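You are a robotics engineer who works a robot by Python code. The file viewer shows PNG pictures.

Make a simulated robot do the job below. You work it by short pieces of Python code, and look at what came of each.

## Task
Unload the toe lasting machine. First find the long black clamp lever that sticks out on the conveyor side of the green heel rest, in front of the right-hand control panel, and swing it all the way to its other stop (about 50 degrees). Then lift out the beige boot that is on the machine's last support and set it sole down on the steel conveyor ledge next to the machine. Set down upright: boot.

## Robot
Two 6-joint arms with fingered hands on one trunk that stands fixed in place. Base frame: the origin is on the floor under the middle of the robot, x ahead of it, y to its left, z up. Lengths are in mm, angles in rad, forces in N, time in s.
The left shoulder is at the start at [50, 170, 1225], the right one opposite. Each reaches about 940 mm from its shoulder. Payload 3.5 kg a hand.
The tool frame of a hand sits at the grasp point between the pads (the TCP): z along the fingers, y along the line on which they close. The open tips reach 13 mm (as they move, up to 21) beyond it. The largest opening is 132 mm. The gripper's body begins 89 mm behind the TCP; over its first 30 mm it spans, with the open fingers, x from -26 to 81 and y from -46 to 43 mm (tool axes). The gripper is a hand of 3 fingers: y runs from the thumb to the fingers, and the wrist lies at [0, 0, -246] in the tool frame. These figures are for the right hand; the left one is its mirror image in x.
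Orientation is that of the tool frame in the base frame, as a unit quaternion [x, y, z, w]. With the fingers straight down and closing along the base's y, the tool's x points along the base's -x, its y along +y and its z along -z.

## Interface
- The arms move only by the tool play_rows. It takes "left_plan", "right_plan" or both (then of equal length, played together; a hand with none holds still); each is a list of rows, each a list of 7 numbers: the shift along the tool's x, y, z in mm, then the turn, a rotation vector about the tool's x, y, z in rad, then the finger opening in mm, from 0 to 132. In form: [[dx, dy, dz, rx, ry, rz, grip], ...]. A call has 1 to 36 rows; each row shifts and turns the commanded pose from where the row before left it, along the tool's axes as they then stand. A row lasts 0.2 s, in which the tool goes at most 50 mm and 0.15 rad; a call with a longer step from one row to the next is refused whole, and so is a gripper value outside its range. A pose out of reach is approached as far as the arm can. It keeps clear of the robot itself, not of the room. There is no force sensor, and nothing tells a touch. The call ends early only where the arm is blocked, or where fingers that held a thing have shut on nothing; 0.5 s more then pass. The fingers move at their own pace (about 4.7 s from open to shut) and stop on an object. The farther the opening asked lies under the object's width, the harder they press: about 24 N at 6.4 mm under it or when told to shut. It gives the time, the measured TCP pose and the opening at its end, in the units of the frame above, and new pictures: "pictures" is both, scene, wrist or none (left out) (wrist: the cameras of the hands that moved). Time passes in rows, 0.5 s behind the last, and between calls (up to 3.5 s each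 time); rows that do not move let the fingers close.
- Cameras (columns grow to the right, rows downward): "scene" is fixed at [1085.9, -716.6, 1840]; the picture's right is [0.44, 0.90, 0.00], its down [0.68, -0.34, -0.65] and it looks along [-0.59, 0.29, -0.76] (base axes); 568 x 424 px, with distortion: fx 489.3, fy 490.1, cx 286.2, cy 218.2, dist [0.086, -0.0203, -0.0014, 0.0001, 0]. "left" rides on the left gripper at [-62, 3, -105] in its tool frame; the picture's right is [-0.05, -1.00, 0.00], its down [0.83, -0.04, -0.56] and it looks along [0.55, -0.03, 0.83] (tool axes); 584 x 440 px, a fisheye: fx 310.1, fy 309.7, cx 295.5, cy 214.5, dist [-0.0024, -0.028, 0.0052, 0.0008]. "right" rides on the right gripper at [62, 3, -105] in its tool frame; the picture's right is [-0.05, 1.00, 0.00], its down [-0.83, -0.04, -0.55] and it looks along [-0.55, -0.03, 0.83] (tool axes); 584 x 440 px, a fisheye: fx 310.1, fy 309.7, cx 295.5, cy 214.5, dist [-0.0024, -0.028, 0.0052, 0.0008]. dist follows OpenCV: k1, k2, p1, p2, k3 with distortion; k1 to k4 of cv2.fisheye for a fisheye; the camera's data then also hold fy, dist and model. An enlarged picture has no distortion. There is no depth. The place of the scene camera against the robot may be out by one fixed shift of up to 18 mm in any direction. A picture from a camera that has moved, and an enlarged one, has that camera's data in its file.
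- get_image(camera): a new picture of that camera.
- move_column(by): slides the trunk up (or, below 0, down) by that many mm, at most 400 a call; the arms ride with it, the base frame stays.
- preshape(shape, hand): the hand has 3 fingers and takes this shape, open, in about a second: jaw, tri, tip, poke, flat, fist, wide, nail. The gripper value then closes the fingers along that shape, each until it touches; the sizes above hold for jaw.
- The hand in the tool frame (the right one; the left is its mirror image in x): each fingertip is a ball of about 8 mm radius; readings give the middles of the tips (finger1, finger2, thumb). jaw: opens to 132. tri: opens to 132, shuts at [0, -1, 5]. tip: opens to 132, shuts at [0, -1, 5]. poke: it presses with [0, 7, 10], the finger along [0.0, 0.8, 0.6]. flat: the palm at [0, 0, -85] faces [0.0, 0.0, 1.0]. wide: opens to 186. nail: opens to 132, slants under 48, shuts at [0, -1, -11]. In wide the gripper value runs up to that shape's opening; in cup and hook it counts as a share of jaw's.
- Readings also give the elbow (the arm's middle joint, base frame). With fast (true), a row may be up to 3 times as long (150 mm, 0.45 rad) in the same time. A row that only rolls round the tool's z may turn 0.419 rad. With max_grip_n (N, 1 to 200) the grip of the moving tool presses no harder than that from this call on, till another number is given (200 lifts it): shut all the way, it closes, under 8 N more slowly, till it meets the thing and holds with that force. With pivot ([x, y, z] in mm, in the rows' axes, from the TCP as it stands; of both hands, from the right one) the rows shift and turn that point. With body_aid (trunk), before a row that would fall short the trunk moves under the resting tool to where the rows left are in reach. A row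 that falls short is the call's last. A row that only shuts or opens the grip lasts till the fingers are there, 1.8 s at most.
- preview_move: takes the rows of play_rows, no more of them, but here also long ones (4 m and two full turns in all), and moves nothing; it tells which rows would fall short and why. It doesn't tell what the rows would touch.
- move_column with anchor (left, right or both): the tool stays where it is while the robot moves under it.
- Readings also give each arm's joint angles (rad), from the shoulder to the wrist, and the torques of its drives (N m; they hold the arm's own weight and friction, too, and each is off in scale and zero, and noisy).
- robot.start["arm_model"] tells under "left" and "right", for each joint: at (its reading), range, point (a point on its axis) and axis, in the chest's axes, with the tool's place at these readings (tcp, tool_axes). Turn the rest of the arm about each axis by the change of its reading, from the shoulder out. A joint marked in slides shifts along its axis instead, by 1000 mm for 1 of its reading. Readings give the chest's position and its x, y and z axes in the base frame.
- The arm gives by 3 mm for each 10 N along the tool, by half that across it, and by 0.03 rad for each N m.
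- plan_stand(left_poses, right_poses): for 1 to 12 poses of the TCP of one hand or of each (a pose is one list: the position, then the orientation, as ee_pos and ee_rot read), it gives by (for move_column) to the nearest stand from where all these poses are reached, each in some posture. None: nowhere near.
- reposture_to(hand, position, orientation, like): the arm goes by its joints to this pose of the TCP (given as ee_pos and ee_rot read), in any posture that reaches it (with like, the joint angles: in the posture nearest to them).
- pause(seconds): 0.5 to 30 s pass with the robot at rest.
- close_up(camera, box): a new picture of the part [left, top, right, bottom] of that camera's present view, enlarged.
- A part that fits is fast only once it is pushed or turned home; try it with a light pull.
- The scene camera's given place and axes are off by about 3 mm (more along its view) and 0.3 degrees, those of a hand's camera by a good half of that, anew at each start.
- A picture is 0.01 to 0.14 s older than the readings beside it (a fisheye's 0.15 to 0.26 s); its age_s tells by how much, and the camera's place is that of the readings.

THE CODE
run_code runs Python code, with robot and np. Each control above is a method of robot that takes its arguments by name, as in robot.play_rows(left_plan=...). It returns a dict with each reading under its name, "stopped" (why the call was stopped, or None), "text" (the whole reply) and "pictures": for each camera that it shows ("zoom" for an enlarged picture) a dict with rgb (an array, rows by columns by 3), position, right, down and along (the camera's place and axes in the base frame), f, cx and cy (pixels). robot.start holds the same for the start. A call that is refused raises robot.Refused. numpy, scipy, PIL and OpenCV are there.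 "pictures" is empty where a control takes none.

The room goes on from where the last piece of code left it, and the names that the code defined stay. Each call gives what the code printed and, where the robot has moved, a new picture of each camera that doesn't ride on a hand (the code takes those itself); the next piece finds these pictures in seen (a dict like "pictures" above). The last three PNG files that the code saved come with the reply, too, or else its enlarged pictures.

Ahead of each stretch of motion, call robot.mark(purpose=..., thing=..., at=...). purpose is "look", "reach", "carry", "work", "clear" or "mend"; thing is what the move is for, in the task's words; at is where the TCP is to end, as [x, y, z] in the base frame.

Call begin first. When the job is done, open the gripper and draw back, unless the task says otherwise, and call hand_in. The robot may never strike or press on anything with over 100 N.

Request:
begin()

```text
The code runs in /workdir/runs/start0.
time: 0.0
left_ee_pos: [556.8, -11.1, 1230.6]
left_ee_rot: [0.0, 1.0, -0.002, 0.001]
left_opening: 132.0
left_shape: jaw
left_fingertips: [[-12.1, 74.1, 4.8], [12.3, 73.9, 5.1], [0.1, -74.8, 3.7]]
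left_joint angles: [-0.353, 1.997, 0.0, 0.182, -0.003, -2.002, 1.922]
left_joint torques: [0.49, 10.47, -0.33, 5.94, -0.05, 0.08, 0.16]
left_elbow: [476.8, 10.0, 1434.9]
right_ee_pos: [451.4, -520.3, 1231.2]
right_ee_rot: [0.001, 1.0, 0.0, 0.001]
right_opening: 131.7
right_shape: jaw
right_fingertips: [[12.5, 74.6, 4.4], [-11.4, 74.4, 4.1], [-0.9, -75.7, 3.5]]
right_joint angles: [0.721, 1.997, 0.0, 0.176, 0.0, -2.002, -2.29]
right_joint torques: [-0.42, 12.25, -0.64, 10.31, -0.16, 0.1, 0.26]
right_elbow: [391.1, -469.5, 1429.7]
trunk travel left (down, up): [-710.0, 0.0]
chest position: [-7.1, 7.3, 1225.7]
chest axes: [[1.0, -0.0002, 0.0052], [0.0002, 1.0, -0.0057], [-0.0052, 0.0057, 1.0]]
at 0 s; pictures: scene
```

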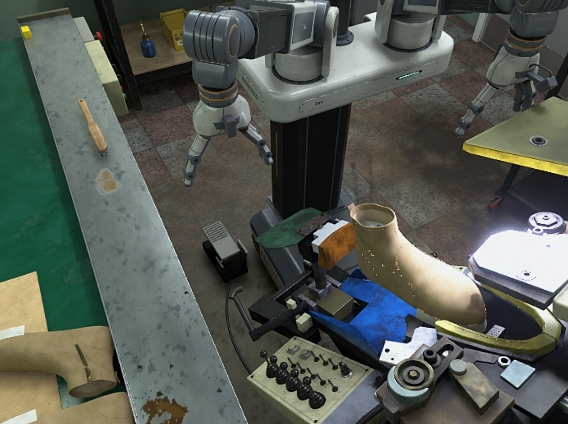

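```python
print(robot.start.keys())
print(robot.start['arm_model'])
from PIL import Image
def save(p,name,s=1):
    im=Image.fromarray(np.asarray(p['rgb']).astype(np.uint8))
    if s!=1: im=im.resize((int(im.width*s),int(im.height*s)),Image.LANCZOS)
    im.save(name)
def meta(p): return {k:v for k,v in p.items() if k!='rgb'}
S0=robot.start['pictures']['scene']; print(meta(S0))
L0=robot.get_image(camera='left')['pictures']['left']; R0=robot.get_image(camera='right')['pictures']['right']
print(meta(L0),meta(R0))
save(S0,'s0.png',2);save(L0,'l0.png',2);save(R0,'r0.png',2)
```

```text
dict_keys(['stopped', 'text', 'time', 'left_ee_pos', 'left_ee_rot', 'left_opening', 'left_shape', 'left_fingertips', 'left_joint angles', 'left_joint torques', 'left_elbow', 'right_ee_pos', 'right_ee_rot', 'right_opening', 'right_shape', 'right_fingertips', 'right_joint angles', 'right_joint torques', 'right_elbow', 'trunk travel left (down, up)', 'chest position', 'chest axes', 'pictures', 'arm_model'])
{'left': {'at': [-0.35325, 1.99648, 0.0, 0.18134, -0.00349, -2.00154, 1.92213], 'range': [[-1.8675, 1.8675], [0.66323, 2.40855], [0.0, 0.0], [0.0, 0.27925], [-2.86234, 2.86234], [-2.00713, 2.00713], [-3.00197, 3.00197]], 'point': [[55.7, 163.8, -129.8], [56.4, 163.1, 0.2], [313.4, 67.8, 122.2], [485.9, 3.9, 204.0], [485.9, 3.9, 204.0], [571.6, -27.8, 244.7], [571.0, -27.1, 179.7]], 'axis': [[0.0052, -0.0057, 1.0], [-0.3459, -0.9383, -0.0035], [0.0, 0.0, 0.0], [0.8567, -0.3174, 0.4066], [-0.8567, 0.3174, -0.4066], [-0.3446, -0.9387, -0.0068], [0.0088, -0.0105, 0.9999]], 'slides': [False, False, False, True, False, False, False], 'tcp': [569.4, -25.2, -1.6], 'tool_axes': [[-1.0, 0.0003, 0.0088], [0.0004, 0.9999, 0.0105], [-0.0088, 0.0105, -0.9999]]}, 'right': {'at': [0.72012, 1.99596, 0.0, 0.17698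, 0.00087, -2.00207, -2.29022], 'range': [[-1.8675, 1.8675], [0.66323, 2.40855], [0.0, 0.0], [0.0, 0.27925], [-2.86234, 2.86234], [-2.00713, 2.00713], [-3.00197, 3.00197]], 'point': [[55.7, -176.2, -131.8], [56.4, -176.9, -1.8], [262.5, -357.9, 119.9], [397.8, -476.7, 199.8], [397.8, -476.7, 199.8], [466.5, -537.0, 240.3], [465.9, -536.3, 175.3]], 'axis': [[-0.0052, 0.0057, -1.0], [-0.6594, -0.7518, -0.0008], [0.0, 0.0, 0.0], [0.687, -0.603, 0.4055], [0.687, -0.603, 0.4055], [-0.6592, -0.752, -0.0016], [-0.0094, 0.0103, -0.9999]], 'slides': [False, False, False, True, False, False, False], 'tcp': [464.2, -534.4, -6.0], 'tool_axes': [[-1.0, 0.0003, 0.0094], [0.0004, 0.9999, 0.0103], [-0.0094, 0.0103, -0.9999]]}}
{'position': array([1085.9, -716.6, 1840. ]), 'right': array([0.4433, 0.8964, 0.    ]), 'down': array([ 0.6782, -0.3354, -0.6538]), 'along': array([-0.5861,  0.2898, -0.7566]), 'f': 489.3, 'cx': 286.2, 'cy': 218.2, 'fy': 490.1, 'dist': array([ 0.086 , -0.0203, -0.0014,  0.0001,  0.    ]), 'model': 'radial', 'age_s': 0.089}
{'position': array([ 616.9,   -7.7, 1335.6]), 'right': array([ 5.080e-02, -9.987e-01,  1.000e-04]), 'down': array([-0.8302, -0.0422,  0.5559]), 'along': array([-0.5551, -0.0284, -0.8313]), 'f': 310.1, 'cx': 295.5, 'cy': 214.5, 'fy': 309.7, 'dist': array([-0.0024, -0.028 ,  0.0052,  0.0008]), 'model': 'fisheye', 'age_s': 0.231} {'position': array([ 388.6, -517.7, 1337. ]), 'right': array([ 0.0526,  0.9986, -0.0018]), 'down': array([ 0.8296, -0.0427,  0.5567]), 'along': array([ 0.5559, -0.0307, -0.8307]), 'f': 310.1, 'cx': 295.5, 'cy': 214.5, 'fy': 309.7, 'dist': array([-0.0024, -0.028 ,  0.0052,  0.0008]), 'model': 'fisheye', 'age_s': 0.225}
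at 0 s; pictures: s0.png, l0.png, r0.png
```

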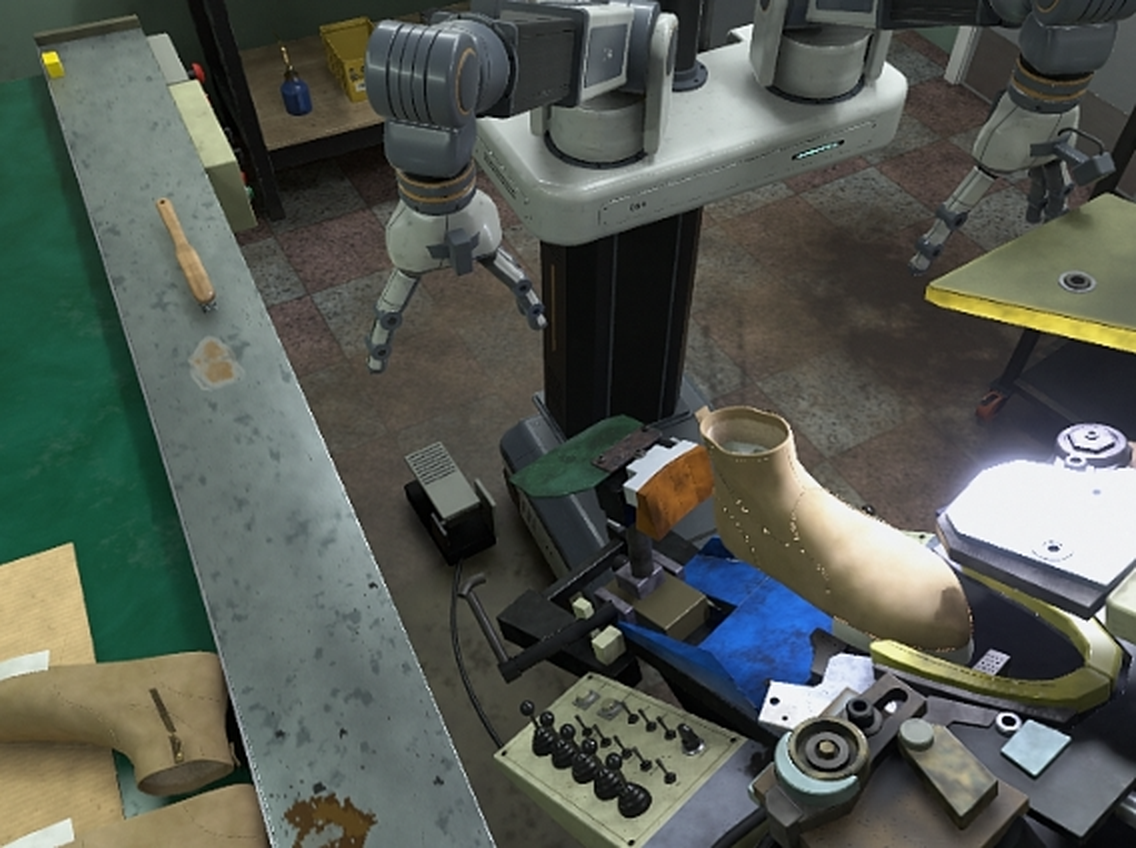

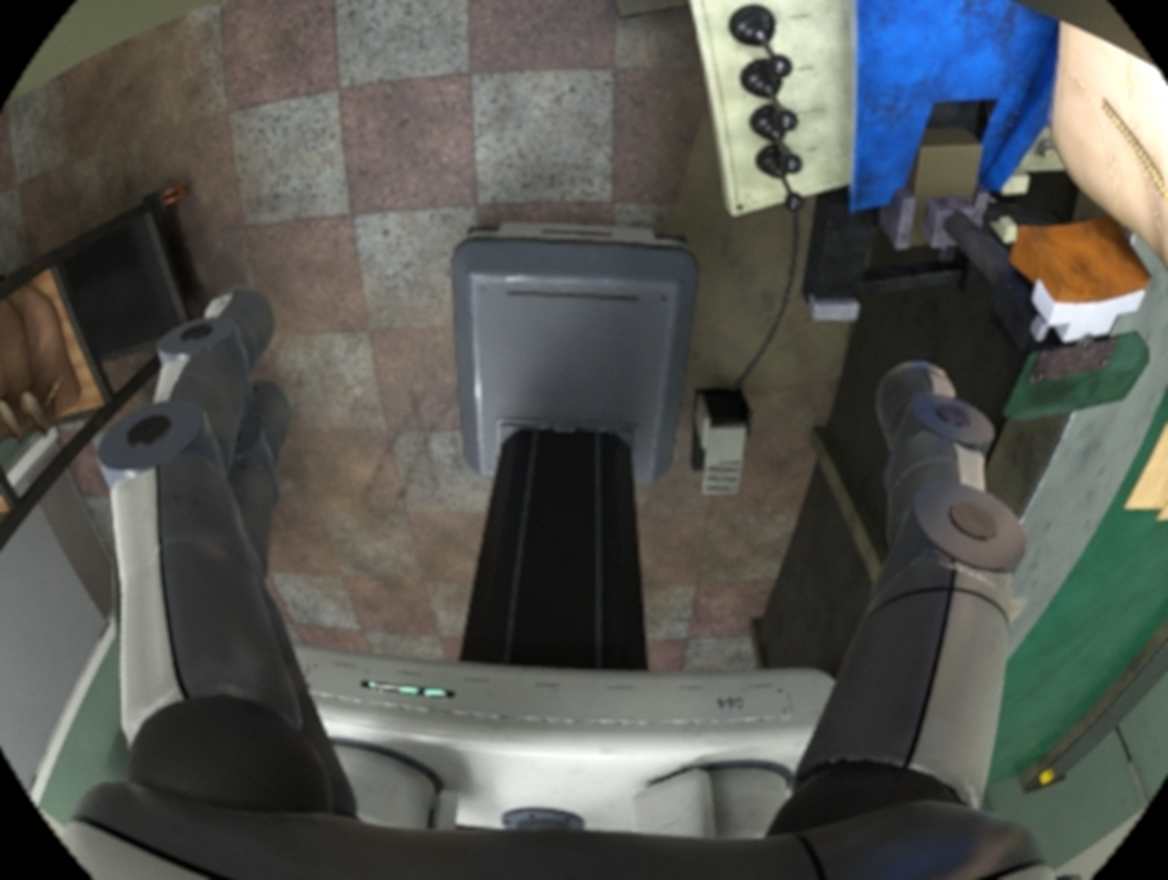

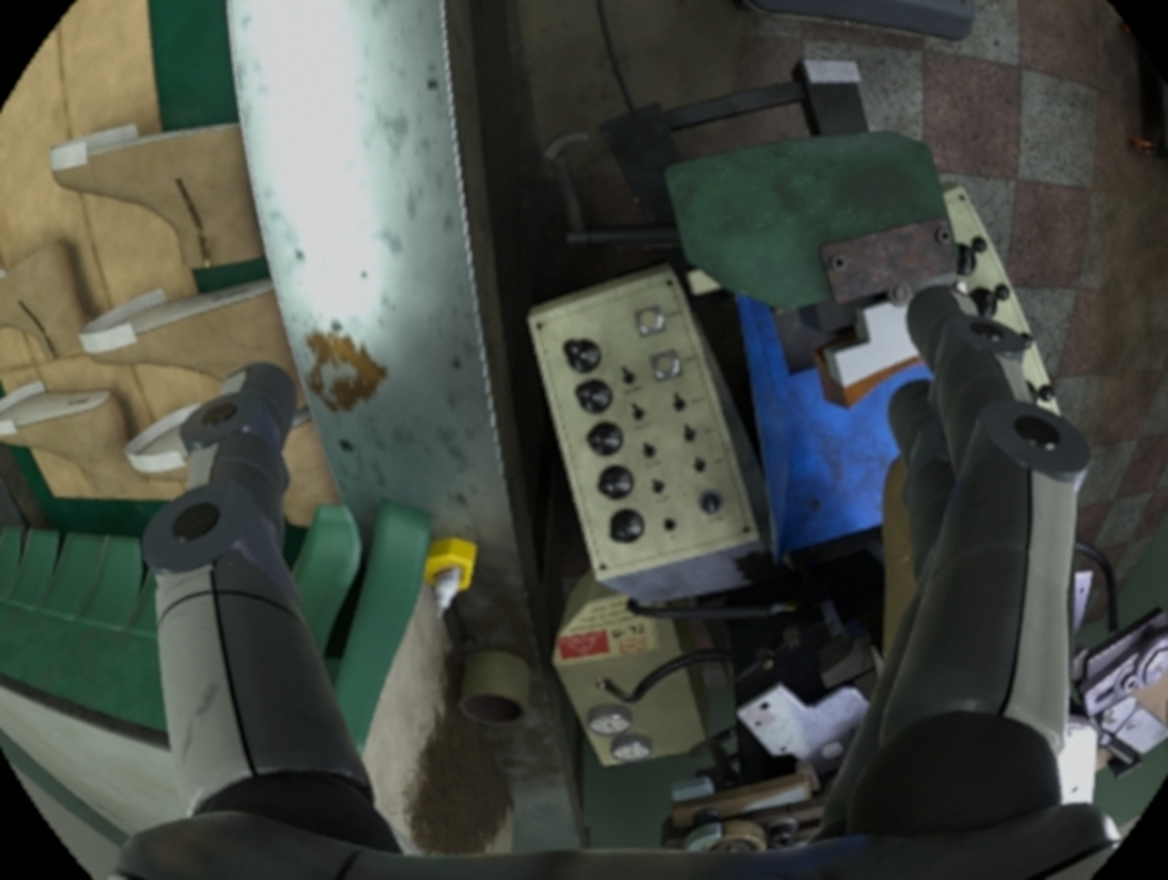

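```python
Z1=robot.close_up(camera='scene',box=[215,255,345,352])['pictures']['zoom']
Z2=robot.close_up(camera='right',box=[255,30,405,160])['pictures']['zoom']
Z3=robot.close_up(camera='scene',box=[300,180,520,370])['pictures']['zoom']
for z in (Z1,Z2,Z3): print(meta(z), z['rgb'].shape)
def bright(p,name,g=0.6,s=1.5):
    a=(np.asarray(p['rgb'])/255.)**g*255
    save({'rgb':a},name,s)
bright(Z1,'z1.png');bright(Z2,'z2.png');bright(Z3,'z3.png',0.8)
```

```text
{'position': array([1085.9, -716.6, 1840. ]), 'right': array([0.4433, 0.8964, 0.    ]), 'down': array([ 0.6782, -0.3354, -0.6538]), 'along': array([-0.5861,  0.2898, -0.7566]), 'f': 2141.0, 'cx': 311.0, 'cy': -160.6, 'age_s': 0.089} (421, 568, 3)
{'position': array([ 388.6, -517.7, 1337. ]), 'right': array([ 0.0526,  0.9986, -0.0018]), 'down': array([ 0.8296, -0.0427,  0.5567]), 'along': array([ 0.5559, -0.0307, -0.8307]), 'f': 1010.9, 'cx': 152.0, 'cy': 746.4, 'age_s': 0.225} (584, 584, 3)
{'position': array([1085.9, -716.6, 1840. ]), 'right': array([0.4433, 0.8964, 0.    ]), 'down': array([ 0.6782, -0.3354, -0.6538]), 'along': array([-0.5861,  0.2898, -0.7566]), 'f': 1092.7, 'cx': 12.3, 'cy': 84.9, 'age_s': 0.089} (421, 568, 3)
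at 0 s; pictures: z1.png, z2.png, z3.png
```

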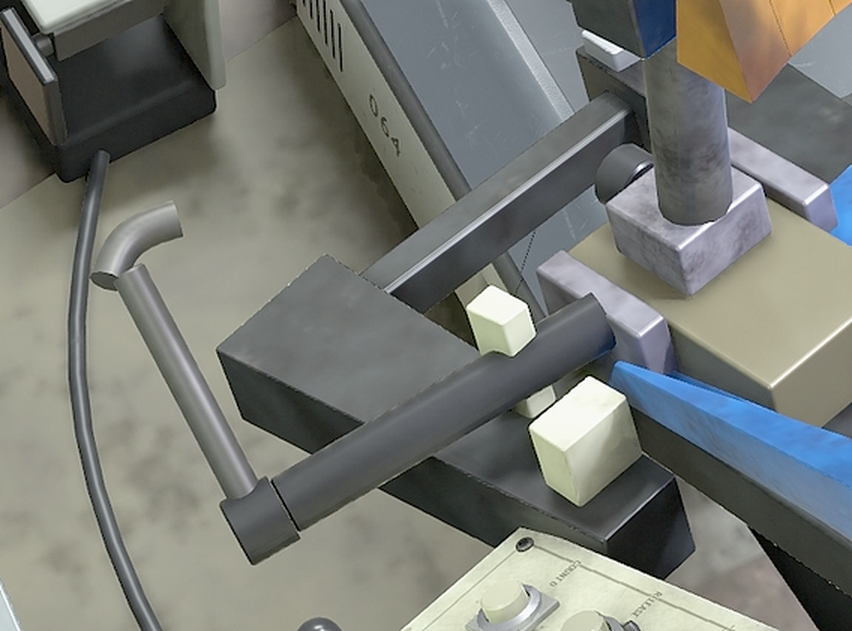

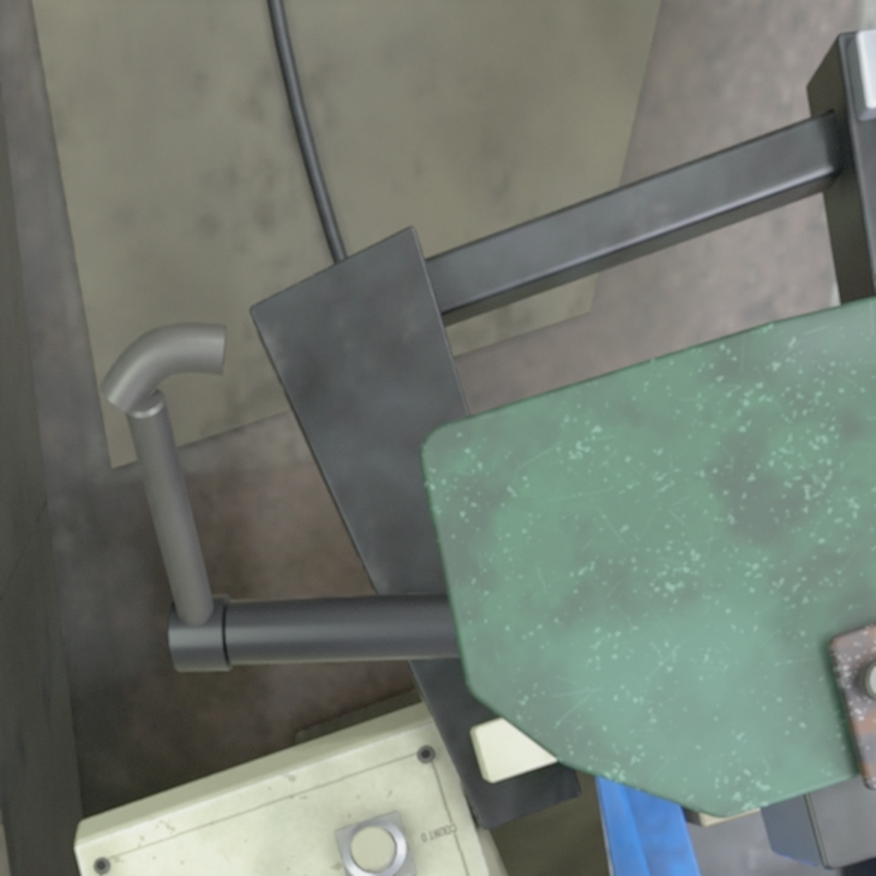

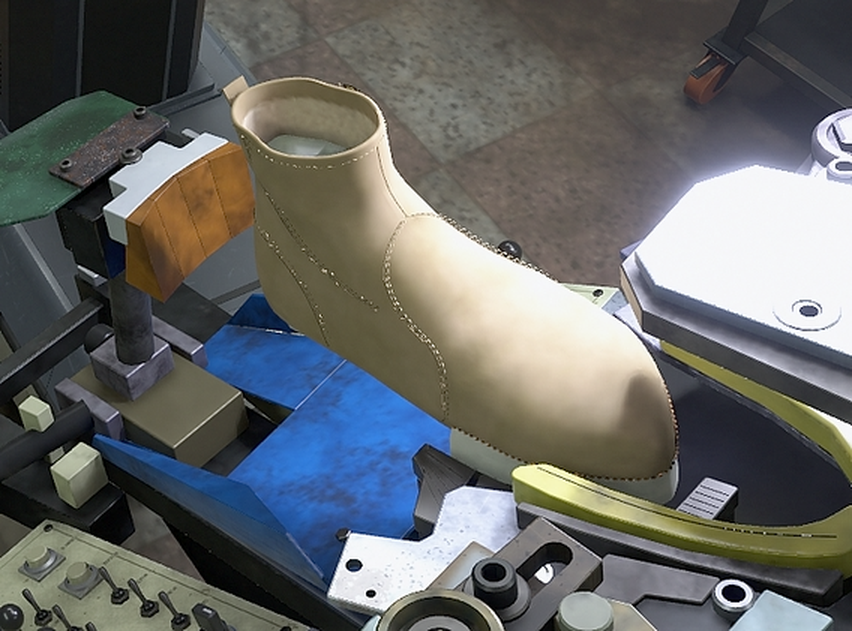

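```python
import cv2
def ray(p,u,v):
    f=p['f']; fy=p.get('fy',f); K=np.array([[f,0,p['cx']],[0,fy,p['cy']],[0,0,1.]])
    pt=np.array([[[u,v]]],float)
    if p.get('model')=='fisheye': x,y=cv2.fisheye.undistortPoints(pt,K,np.array(p['dist']))[0,0]
    elif p.get('model')=='radial': x,y=cv2.undistortPoints(pt,K,np.array(p['dist']))[0,0]
    else: x,y=(u-p['cx'])/f,(v-p['cy'])/fy
    d=np.array(p['right'])*x+np.array(p['down'])*y+np.array(p['along'])
    return np.array(p['position'],float), d/np.linalg.norm(d)
def proj(p,X):
    X=np.atleast_2d(np.array(X,float))-p['position']
    c=np.stack([X@p['right'],X@p['down'],X@p['along']],1)
    f=p['f']; fy=p.get('fy',f); K=np.array([[f,0,p['cx']],[0,fy,p['cy']],[0,0,1.]])
    if p.get('model')=='fisheye':
        r=np.hypot(c[:,0],c[:,1]); th=np.arctan2(r,c[:,2]); k=p['dist']
        td=th*(1+k[0]*th**2+k[1]*th**4+k[2]*th**6+k[3]*th**8)
        return np.stack([f*td*c[:,0]/r+p['cx'],fy*td*c[:,1]/r+p['cy']],1)
    d=np.array(p['dist']) if p.get('model')=='radial' else np.zeros(5)
    return cv2.projectPoints(c,np.zeros(3),np.zeros(3),K,d)[0][:,0]
def tri(*obs):
    A=np.zeros((3,3));b=np.zeros(3);rs=[]
    for p,u,v in obs:
        o,d=ray(p,u,v); M=np.eye(3)-np.outer(d,d); A+=M; b+=M@o; rs.append((o,d))
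    X=np.linalg.solve(A,b)
    return X.round(1),[round(float(np.linalg.norm(np.cross(X-o,d))),1) for o,d in rs]
def onz(p,u,v,z):
    o,d=ray(p,u,v); return (o+d*(z-o[2])/d[2]).round(1)
s=1.5
for n,a,b in [('blk corner1',(218,349),(251,308)),('blk corner2',(327,255),(414,227)),('hook end',(177,219),(225,349)),('hook start',(104,280),(116,399)),('rod top',(130,272),(146,405)),('rod base',(240,492),(195,618)),('collar ring',(285,503),(226,632)),('screw panel',(526,544),(426,754)),('cream a',(529,425),(472,730))]:
    print(n,tri((Z1,a[0]/s,a[1]/s),(Z2,b[0]/s,b[1]/s)))
Z4=robot.close_up(camera='left',box=[420,50,584,220])['pictures']['zoom']
Z5=robot.close_up(camera='scene',box=[265,275,345,335])['pictures']['zoom']
bright(Z4,'z4.png',0.7);bright(Z5,'z5.png',0.55)
```

```text
blk corner1 (array([ 450.6, -513.4,  716.8]), [0.3, 0.3])
blk corner2 (array([ 428.4, -455. ,  713.7]), [0.2, 0.2])
hook end (array([ 450.9, -523.1,  819.2]), [0.3, 0.3])
hook start (array([ 463.2, -557.6,  819. ]), [0.1, 0.1])
rod top (array([ 465.2, -548.2,  820.6]), [0.1, 0.1])
rod base (array([ 543.1, -539.7,  776.8]), [0.8, 0.8])
collar ring (array([ 551. , -527.2,  770.5]), [0.8, 0.8])
screw panel (array([ 603. , -453.1,  766.2]), [0.5, 0.5])
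cream a (array([ 579.9, -441.1,  806.5]), [0.2, 0.2])
at 0 s; pictures: z4.png, z5.png
```

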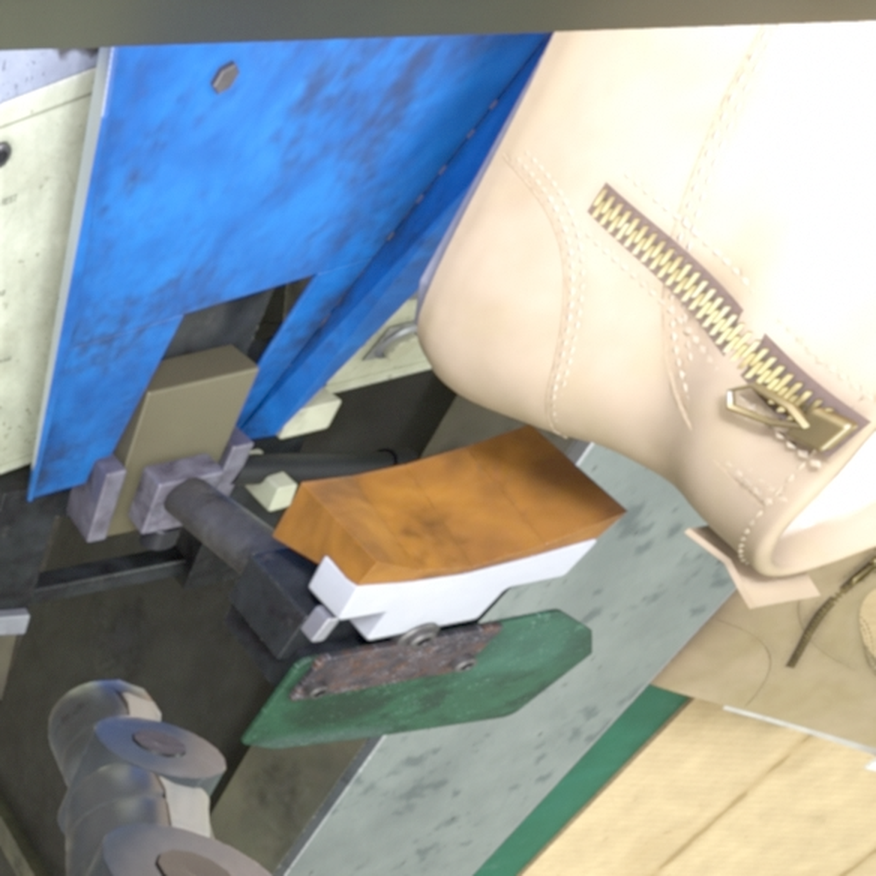

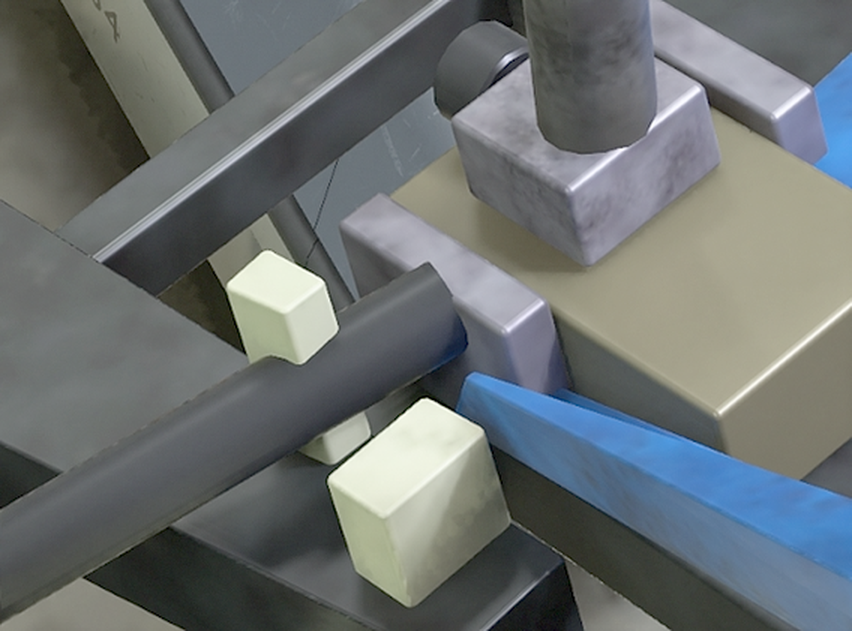

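```python
def cu(cam,box): return robot.close_up(camera=cam,box=box)['pictures']['zoom']
Z6=cu('scene',[250,195,370,285])
Z7=cu('right',[380,20,520,160])
Z8=cu('left',[480,95,584,215])
bright(Z6,'z6.png',0.7);bright(Z7,'z7.png',0.7);bright(Z8,'z8.png',0.8)
```

```text
at 0 s; pictures: z6.png, z7.png, z8.png
```

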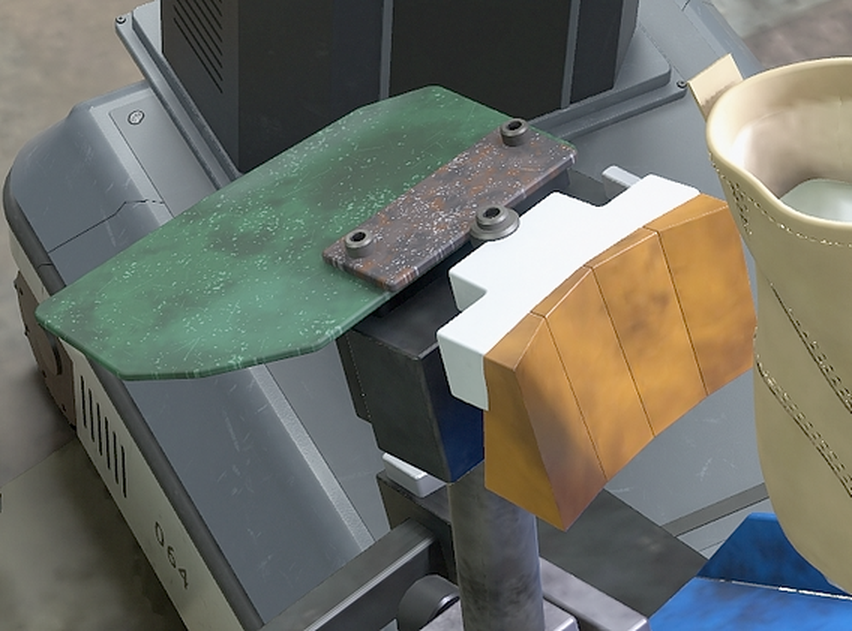

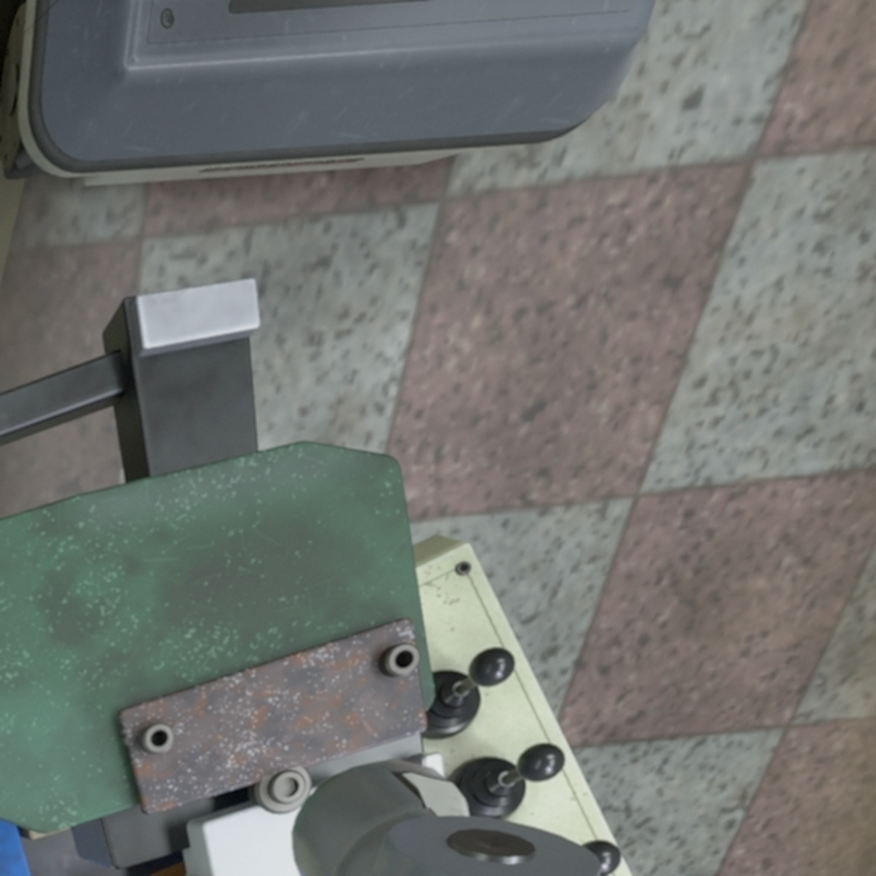

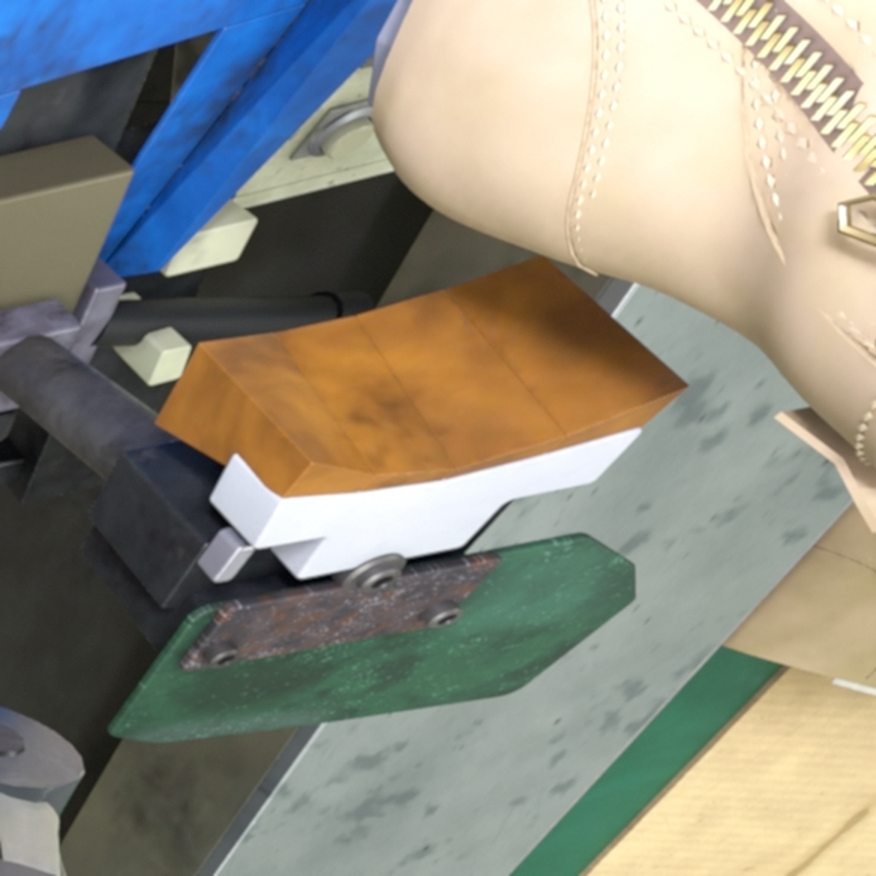

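```python
def o(p,u,v,s=1.5): return (p,(u+.5)/s-.5,(v+.5)/s-.5)
for n,a,b,c in [('screwR',(357,236),(156,738),(445,619)),('screwL',(513,126),(401,659),(223,657)),('screwM',(492,213),(286,786),(379,580))]:
    print(n,'S+R',tri(o(Z6,*a),o(Z7,*b)),'S+L',tri(o(Z6,*a),o(Z8,*c)),'L+R',tri(o(Z7,*b),o(Z8,*c)))
print('green c1',tri(o(Z6,37,310),o(Z2,428,436)))
print('green c2',tri(o(Z6,122,374),o(Z2,470,692)))
print('green c3',tri(o(Z6,318,345),o(Z2,718,815)))
print('green c4',tri(o(Z6,436,86),o(Z7,398,460)))
print('cream small',tri(o(Z5,287,312),o(Z8,189,345)), tri(o(Z5,268,251),o(Z8,150,386)),tri(o(Z5,323,279),o(Z8,163,351)))
Z9=cu('scene',[335,190,425,290])
Z10=cu('scene',[0,150,300,424])
Z11=cu('right',[100,0,290,290])
bright(Z9,'z9.png',1);bright(Z10,'z10.png',0.8);bright(Z11,'z11.png',1)
```

```text
screwR S+R (array([ 494.1, -389.2, 1025.3]), [1.5, 1.5]) S+L (array([ 492.2, -391.8, 1028.5]), [3.8, 3.8]) L+R (array([ 490.8, -390.4, 1032.6]), [1.1, 1.1])
screwL S+R (array([ 474.8, -323.3, 1024.7]), [2.2, 2.2]) S+L (array([ 473.6, -326.6, 1027.5]), [3.5, 3.5]) L+R (array([ 472.4, -324.9, 1031.7]), [0.6, 0.6])
screwM S+R (array([ 508.8, -350.2, 1031.9]), [1.8, 1.8]) S+L (array([ 507.1, -353.3, 1034.9]), [3.8, 3.8]) L+R (array([ 505.4, -351.9, 1039. ]), [0.8, 0.8])
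green c1 (array([ 449.4, -479.5,  987.6]), [0.6, 0.6])
green c2 (array([ 498.5, -471.7, 1007.7]), [0.9, 0.9])
green c3 (array([ 524.2, -418.3, 1021.6]), [1.0, 1.0])
green c4 (array([ 426.5, -323.6,  995.9]), [2.3, 2.3])
cream small (array([ 539.5, -434.4,  817.3]), [4.2, 4.2]) (array([ 519.4, -429.5,  811.5]), [4.9, 4.9]) (array([ 535.9, -423.2,  817.5]), [3.9, 3.9])
at 0 s; pictures: z9.png, z10.png, z11.png
```

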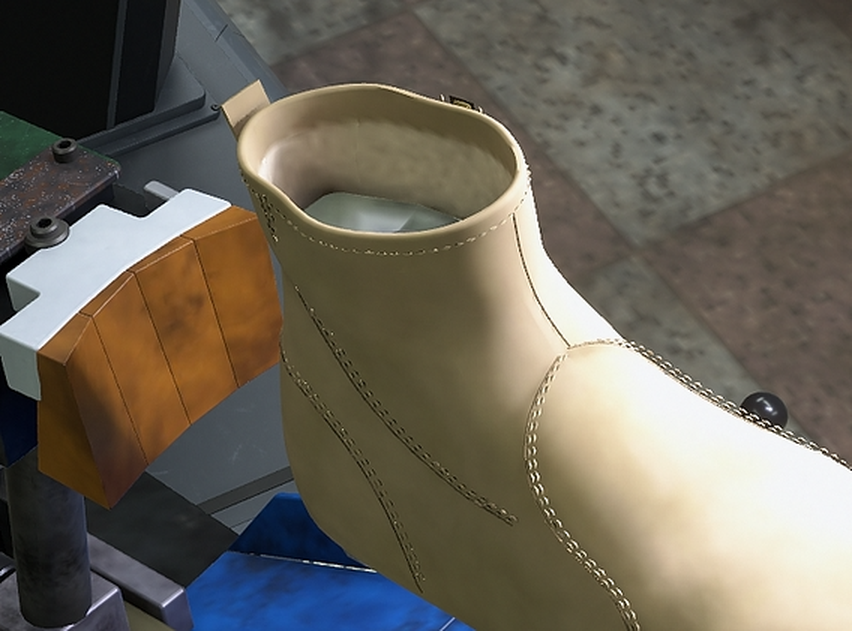

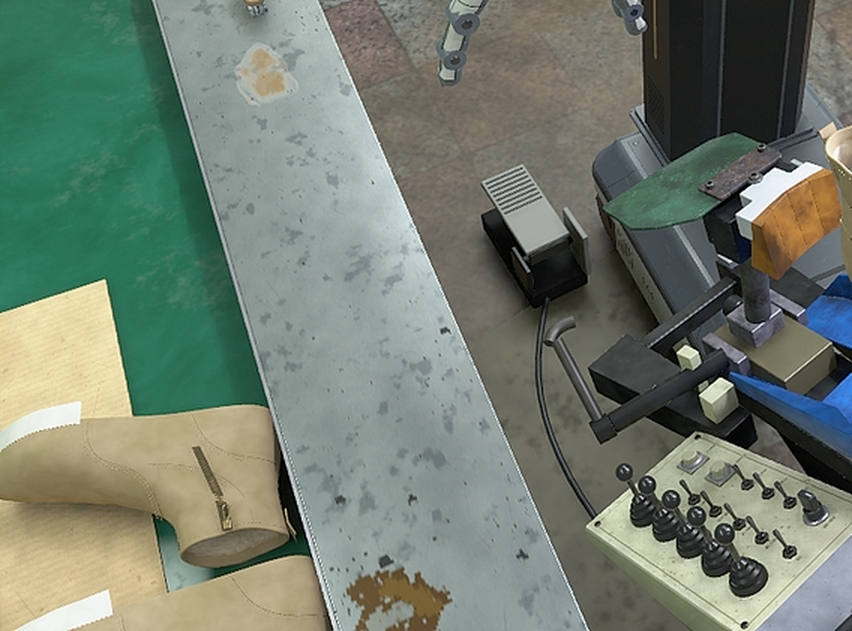

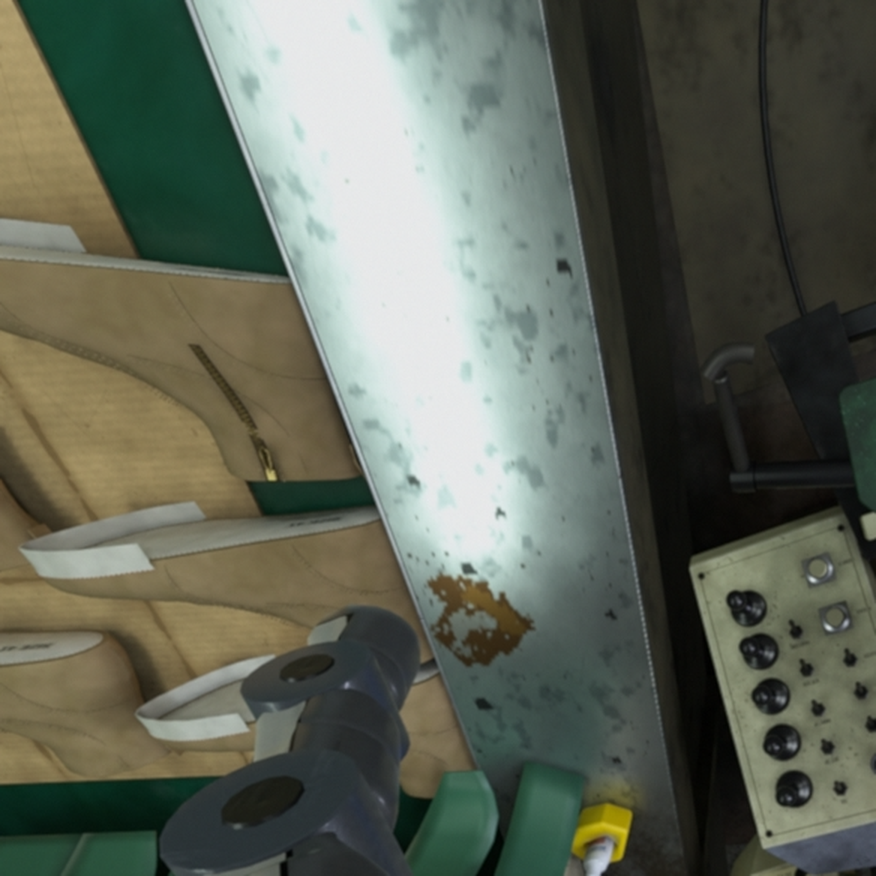

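```python
from scipy.optimize import least_squares
from scipy.spatial.transform import Rotation as Rot
tracks={
'screwR':[o(Z6,357,236),o(Z7,156,738),o(Z8,445,619)],
'screwL':[o(Z6,513,126),o(Z7,401,659),o(Z8,223,657)],
'screwM':[o(Z6,492,213),o(Z7,286,786),o(Z8,379,580)],
'blk1':[o(Z1,218,349),o(Z2,251,308)],'blk2':[o(Z1,327,255),o(Z2,414,227)],
'hookend':[o(Z1,177,219),o(Z2,225,349)],'hookstart':[o(Z1,104,280),o(Z2,116,399)],
'pscrew':[o(Z1,526,544),o(Z2,426,754)],
'cr1':[o(Z5,287,312),o(Z8,189,345)],'cr2':[o(Z5,268,251),o(Z8,150,386)],'cr3':[o(Z5,323,279),o(Z8,163,351)],
'spot1':[o(Z10,445,330),o(Z11,564,266)],'spot2':[o(Z10,340,499),o(Z11,413,481)],'spot3':[o(Z10,412,499),o(Z11,500,513)],'spot4':[o(Z10,522,555),o(Z11,611,614)],'spot5':[o(Z10,386,561),o(Z11,469,568)],
'pscrew2':[o(Z10,597,523),o(Z11,701,576)],
'orange':[o(Z6,565,531),o(Z8,541,256)],'orange2':[o(Z6,515,371),o(Z8,688,385)],
}
def isS(p): return abs(p['position'][2]-1840)<30
def shifted(p,d):
    q=dict(p)
    if isS(p): q['position']=np.array([1085.9,-716.6,1840.])+d
    return q
def tri_raw(obs):
    A=np.zeros((3,3));b=np.zeros(3);rs=[]
    for p,u,v in obs:
        oo,d=ray(p,u,v); M=np.eye(3)-np.outer(d,d); A+=M; b+=M@oo; rs.append((oo,d))
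    X=np.linalg.solve(A,b)
    return X,np.concatenate([np.cross(X-oo,d) for oo,d in rs])
def res(d):
    return np.concatenate([tri_raw([(shifted(p,d),u,v) for p,u,v in t])[1] for t in tracks.values()]+[d/15])
r=least_squares(res,np.zeros(3)); SH=r.x; print(SH, np.sqrt(np.diag(np.linalg.inv(r.jac.T@r.jac))))
def T(*obs): return tri(*[(shifted(p,SH),u,v) for p,u,v in obs])
def OZ(ob,z): return onz(shifted(ob[0],SH),ob[1],ob[2],z)
for k,t in tracks.items(): print(k,T(*t))
```

```text
[-9.24372233  2.59119366  1.34863913] [1.69185978 0.71397367 2.47713111]
screwR (array([ 490.5, -390.6, 1032.9]), [0.6, 1.2, 1.0])
screwL (array([ 471.9, -325.5, 1032. ]), [0.9, 0.9, 0.7])
screwM (array([ 505.1, -352.1, 1039.2]), [0.5, 0.9, 0.8])
blk1 (array([ 449. , -513.5,  732. ]), [0.4, 0.4])
blk2 (array([ 427.4, -456.2,  729.5]), [0.3, 0.3])
hookend (array([ 449.2, -522.9,  832.9]), [0.2, 0.2])
hookstart (array([ 461.2, -556.8,  832.3]), [0.3, 0.3])
pscrew (array([ 598.5, -453.9,  778.4]), [0.2, 0.2])
cr1 (array([ 536.7, -432.2,  822.8]), [0.3, 0.3])
cr2 (array([ 516.7, -427.4,  817. ]), [1.0, 1.0])
cr3 (array([ 533.2, -421.1,  823.1]), [0.0, 0.0])
spot1 (array([ 392.1, -646. ,  822.6]), [0.1, 0.1])
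spot2 (array([ 526.2, -794.3,  823.6]), [0.1, 0.1])
spot3 (array([ 555.4, -733.8,  822.3]), [0.0, 0.0])
spot4 (array([ 651. , -660.6,  821.7]), [0.0, 0.0])
spot5 (array([ 601.4, -773.1,  821.6]), [0.2, 0.2])
pscrew2 (array([ 636.8, -582.3,  781.3]), [0.2, 0.2])
orange (array([ 594.8, -375.5, 1002.4]), [0.3, 0.3])
orange2 (array([ 569.7, -381.6, 1053.9]), [0.1, 0.1])
at 0 s; pictures: none, as the robot has not moved
```

```python
for uv in [(322,5),(430,260),(585,625)]: print('near edge',OZ(o(Z10,*uv),822))
for uv in [(160,5),(240,300),(330,625)]: print('far edge',OZ(o(Z10,*uv),822))
print('tool',OZ((S0,104,154),830),OZ((S0,81,100),830),'stain',OZ((S0,107,181),822))
for n,a,b in [('rod top',(130,272),(146,405)),('rod base',(240,492),(195,618)),('collar ring',(285,503),(226,632)),('collar end',(236,533),(171,636)),('cream a',(529,425),(472,730)),('cream b',(566,452),(487,781))]:
    print(n,T(o(Z1,*a),o(Z2,*b)))
print('green c1',T(o(Z6,37,310),o(Z2,428,436)))
print('green c2',T(o(Z6,122,374),o(Z2,470,692)))
print('green c3',T(o(Z6,318,345),o(Z2,718,815)))
print('green c4',T(o(Z6,436,86),o(Z7,398,460)))
# bar axis: planes
def plane(ob1,ob2):
    o1,d1=ray(shifted(ob1[0],SH),*ob1[1:]); _,d2=ray(shifted(ob2[0],SH),*ob2[1:]); n=np.cross(d1,d2); return o1,n/np.linalg.norm(n)
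oR,nR=plane(o(Z2,230,632),o(Z2,445,627))
for uv in [(285,503),(450,407),(603,322)]:
    oo,d=ray(shifted(Z1,SH),*o(Z1,*uv)[1:]); print('bar',(oo+d*((oR-oo)@nR)/(d@nR)).round(1))
oR,nR=plane(o(Z8,125,322),o(Z8,230,318))
for uv in [(450,407),(603,322)]:
    oo,d=ray(shifted(Z1,SH),*o(Z1,*uv)[1:]); print('barL',(oo+d*((oR-oo)@nR)/(d@nR)).round(1))
Z12=cu('left',[500,0,584,170])
Z13=cu('scene',[400,250,568,390])
Z14=cu('right',[360,200,584,440])
bright(Z12,'z12.png',1.5);bright(Z13,'z13.png',0.9);bright(Z14,'z14.png',0.7)
```

```text
near edge [-166.1 -628.6  822. ]
near edge [ 298.8 -631.5  822. ]
near edge [ 733.5 -633.9  822. ]
far edge [-262.  -822.5  822. ]
far edge [ 259.2 -829.7  822. ]
far edge [ 634.9 -833.3  822. ]
tool [-182.1 -708.7  830. ] [-483.7 -713.8  830. ] stain [ -71.9 -727.9  822. ]
rod top (array([ 463.1, -547.5,  833.9]), [0.0, 0.0])
rod base (array([ 539.5, -539.1,  789.6]), [0.7, 0.7])
collar ring (array([ 547.3, -526.9,  783.3]), [1.0, 1.0])
collar end (array([ 548.6, -547. ,  780. ]), [1.0, 1.0])
cream a (array([ 575.6, -442.1,  818.4]), [0.6, 0.6])
cream b (array([ 593. , -436.6,  822.7]), [0.8, 0.8])
green c1 (array([ 447.5, -480.2,  998.9]), [0.1, 0.1])
green c2 (array([ 495.3, -472.4, 1017.7]), [0.1, 0.1])
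green c3 (array([ 520.5, -419.9, 1030.7]), [0.3, 0.3])
green c4 (array([ 425.3, -327.3, 1006.2]), [0.3, 0.3])
bar [ 547.2 -525.9  782.9]
bar [ 545.4 -458.2  796.2]
bar [ 544.1 -394.5  807. ]
barL [ 544.5 -457.8  794.6]
barL [ 539.5 -391.7  797.9]
at 0 s; pictures: z12.png, z13.png, z14.png
```

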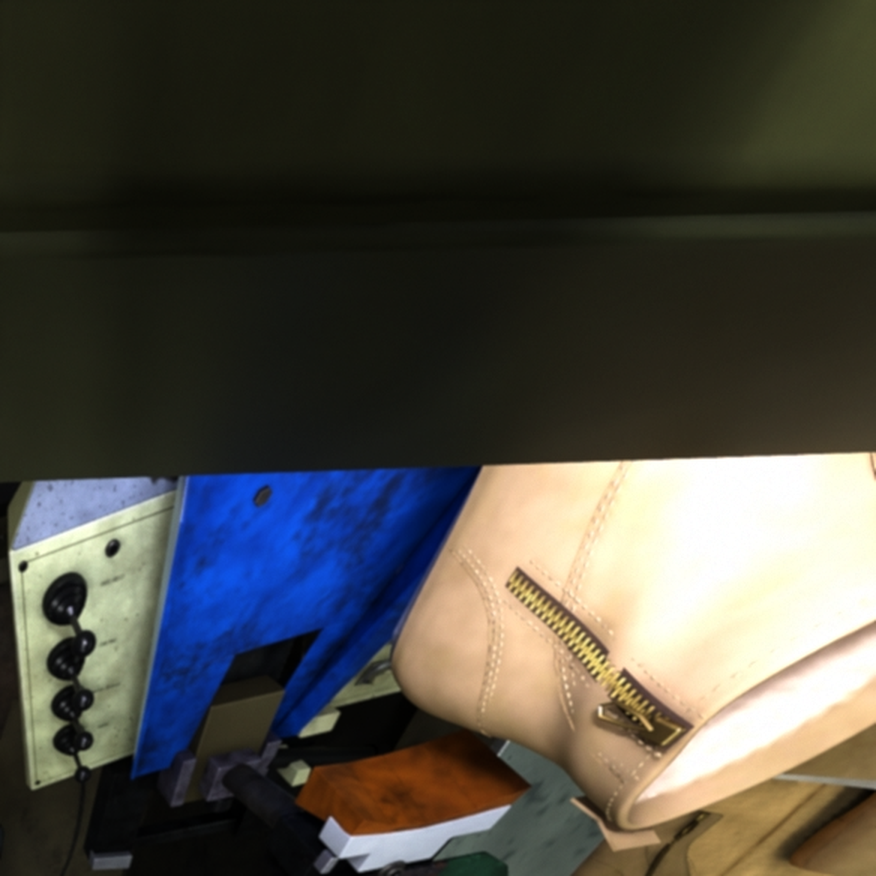

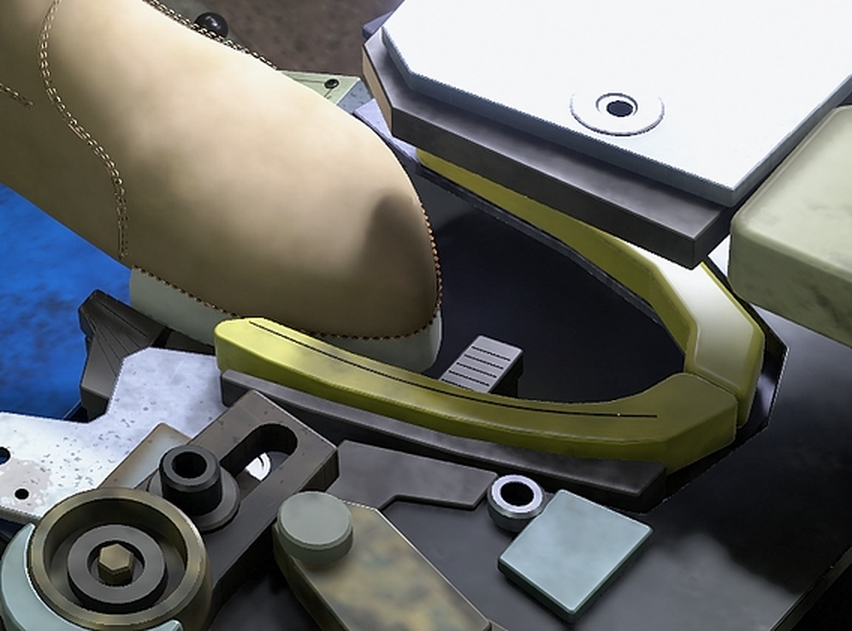

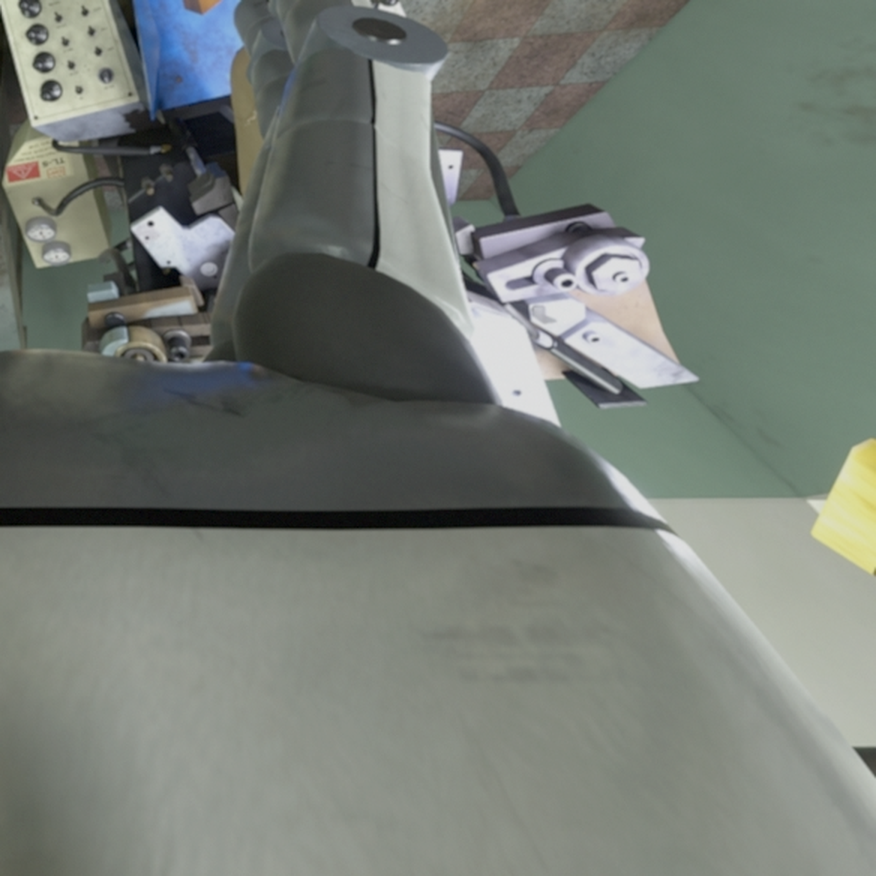

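```python
Z15=cu('scene',[140,0,400,195])
Z16=cu('scene',[420,60,568,200])
print('hood corner',T((S0,463,147),o(Z14,812,538)))
print('tab1',T(o(Z9,221,104),o(Z4,749,607)),T(o(Z9,260,80),o(Z4,749,607)),T(o(Z9,221,104),o(Z4,817,597)))
print('zip top',T(o(Z9,460,97),o(Z4,835,432)))
print('white plate holes',T(o(Z3,353,566),(R0,383,353)),T(o(Z3,371,594),(R0,377,359)))
Z17=cu('right',[410,200,500,340])
bright(Z15,'z15.png',0.8);bright(Z16,'z16.png',0.9);bright(Z17,'z17.png',0.7)
```

```text
hood corner (array([ 670.4, -204.7, 1321.8]), [5.0, 5.0])
tab1 (array([ 559. , -326.8, 1140.6]), [0.1, 0.1]) (array([ 561.1, -315.1, 1147.8]), [0.1, 0.1]) (array([ 565. , -331.2, 1148.4]), [0.1, 0.1])
zip top (array([ 606. , -273.9, 1162.2]), [1.6, 1.6])
white plate holes (array([ 823.3, -404. , 1091.1]), [1.5, 1.5]) (array([ 840.4, -408.4, 1092.9]), [1.6, 1.6])
at 0 s; pictures: z15.png, z16.png, z17.png
```

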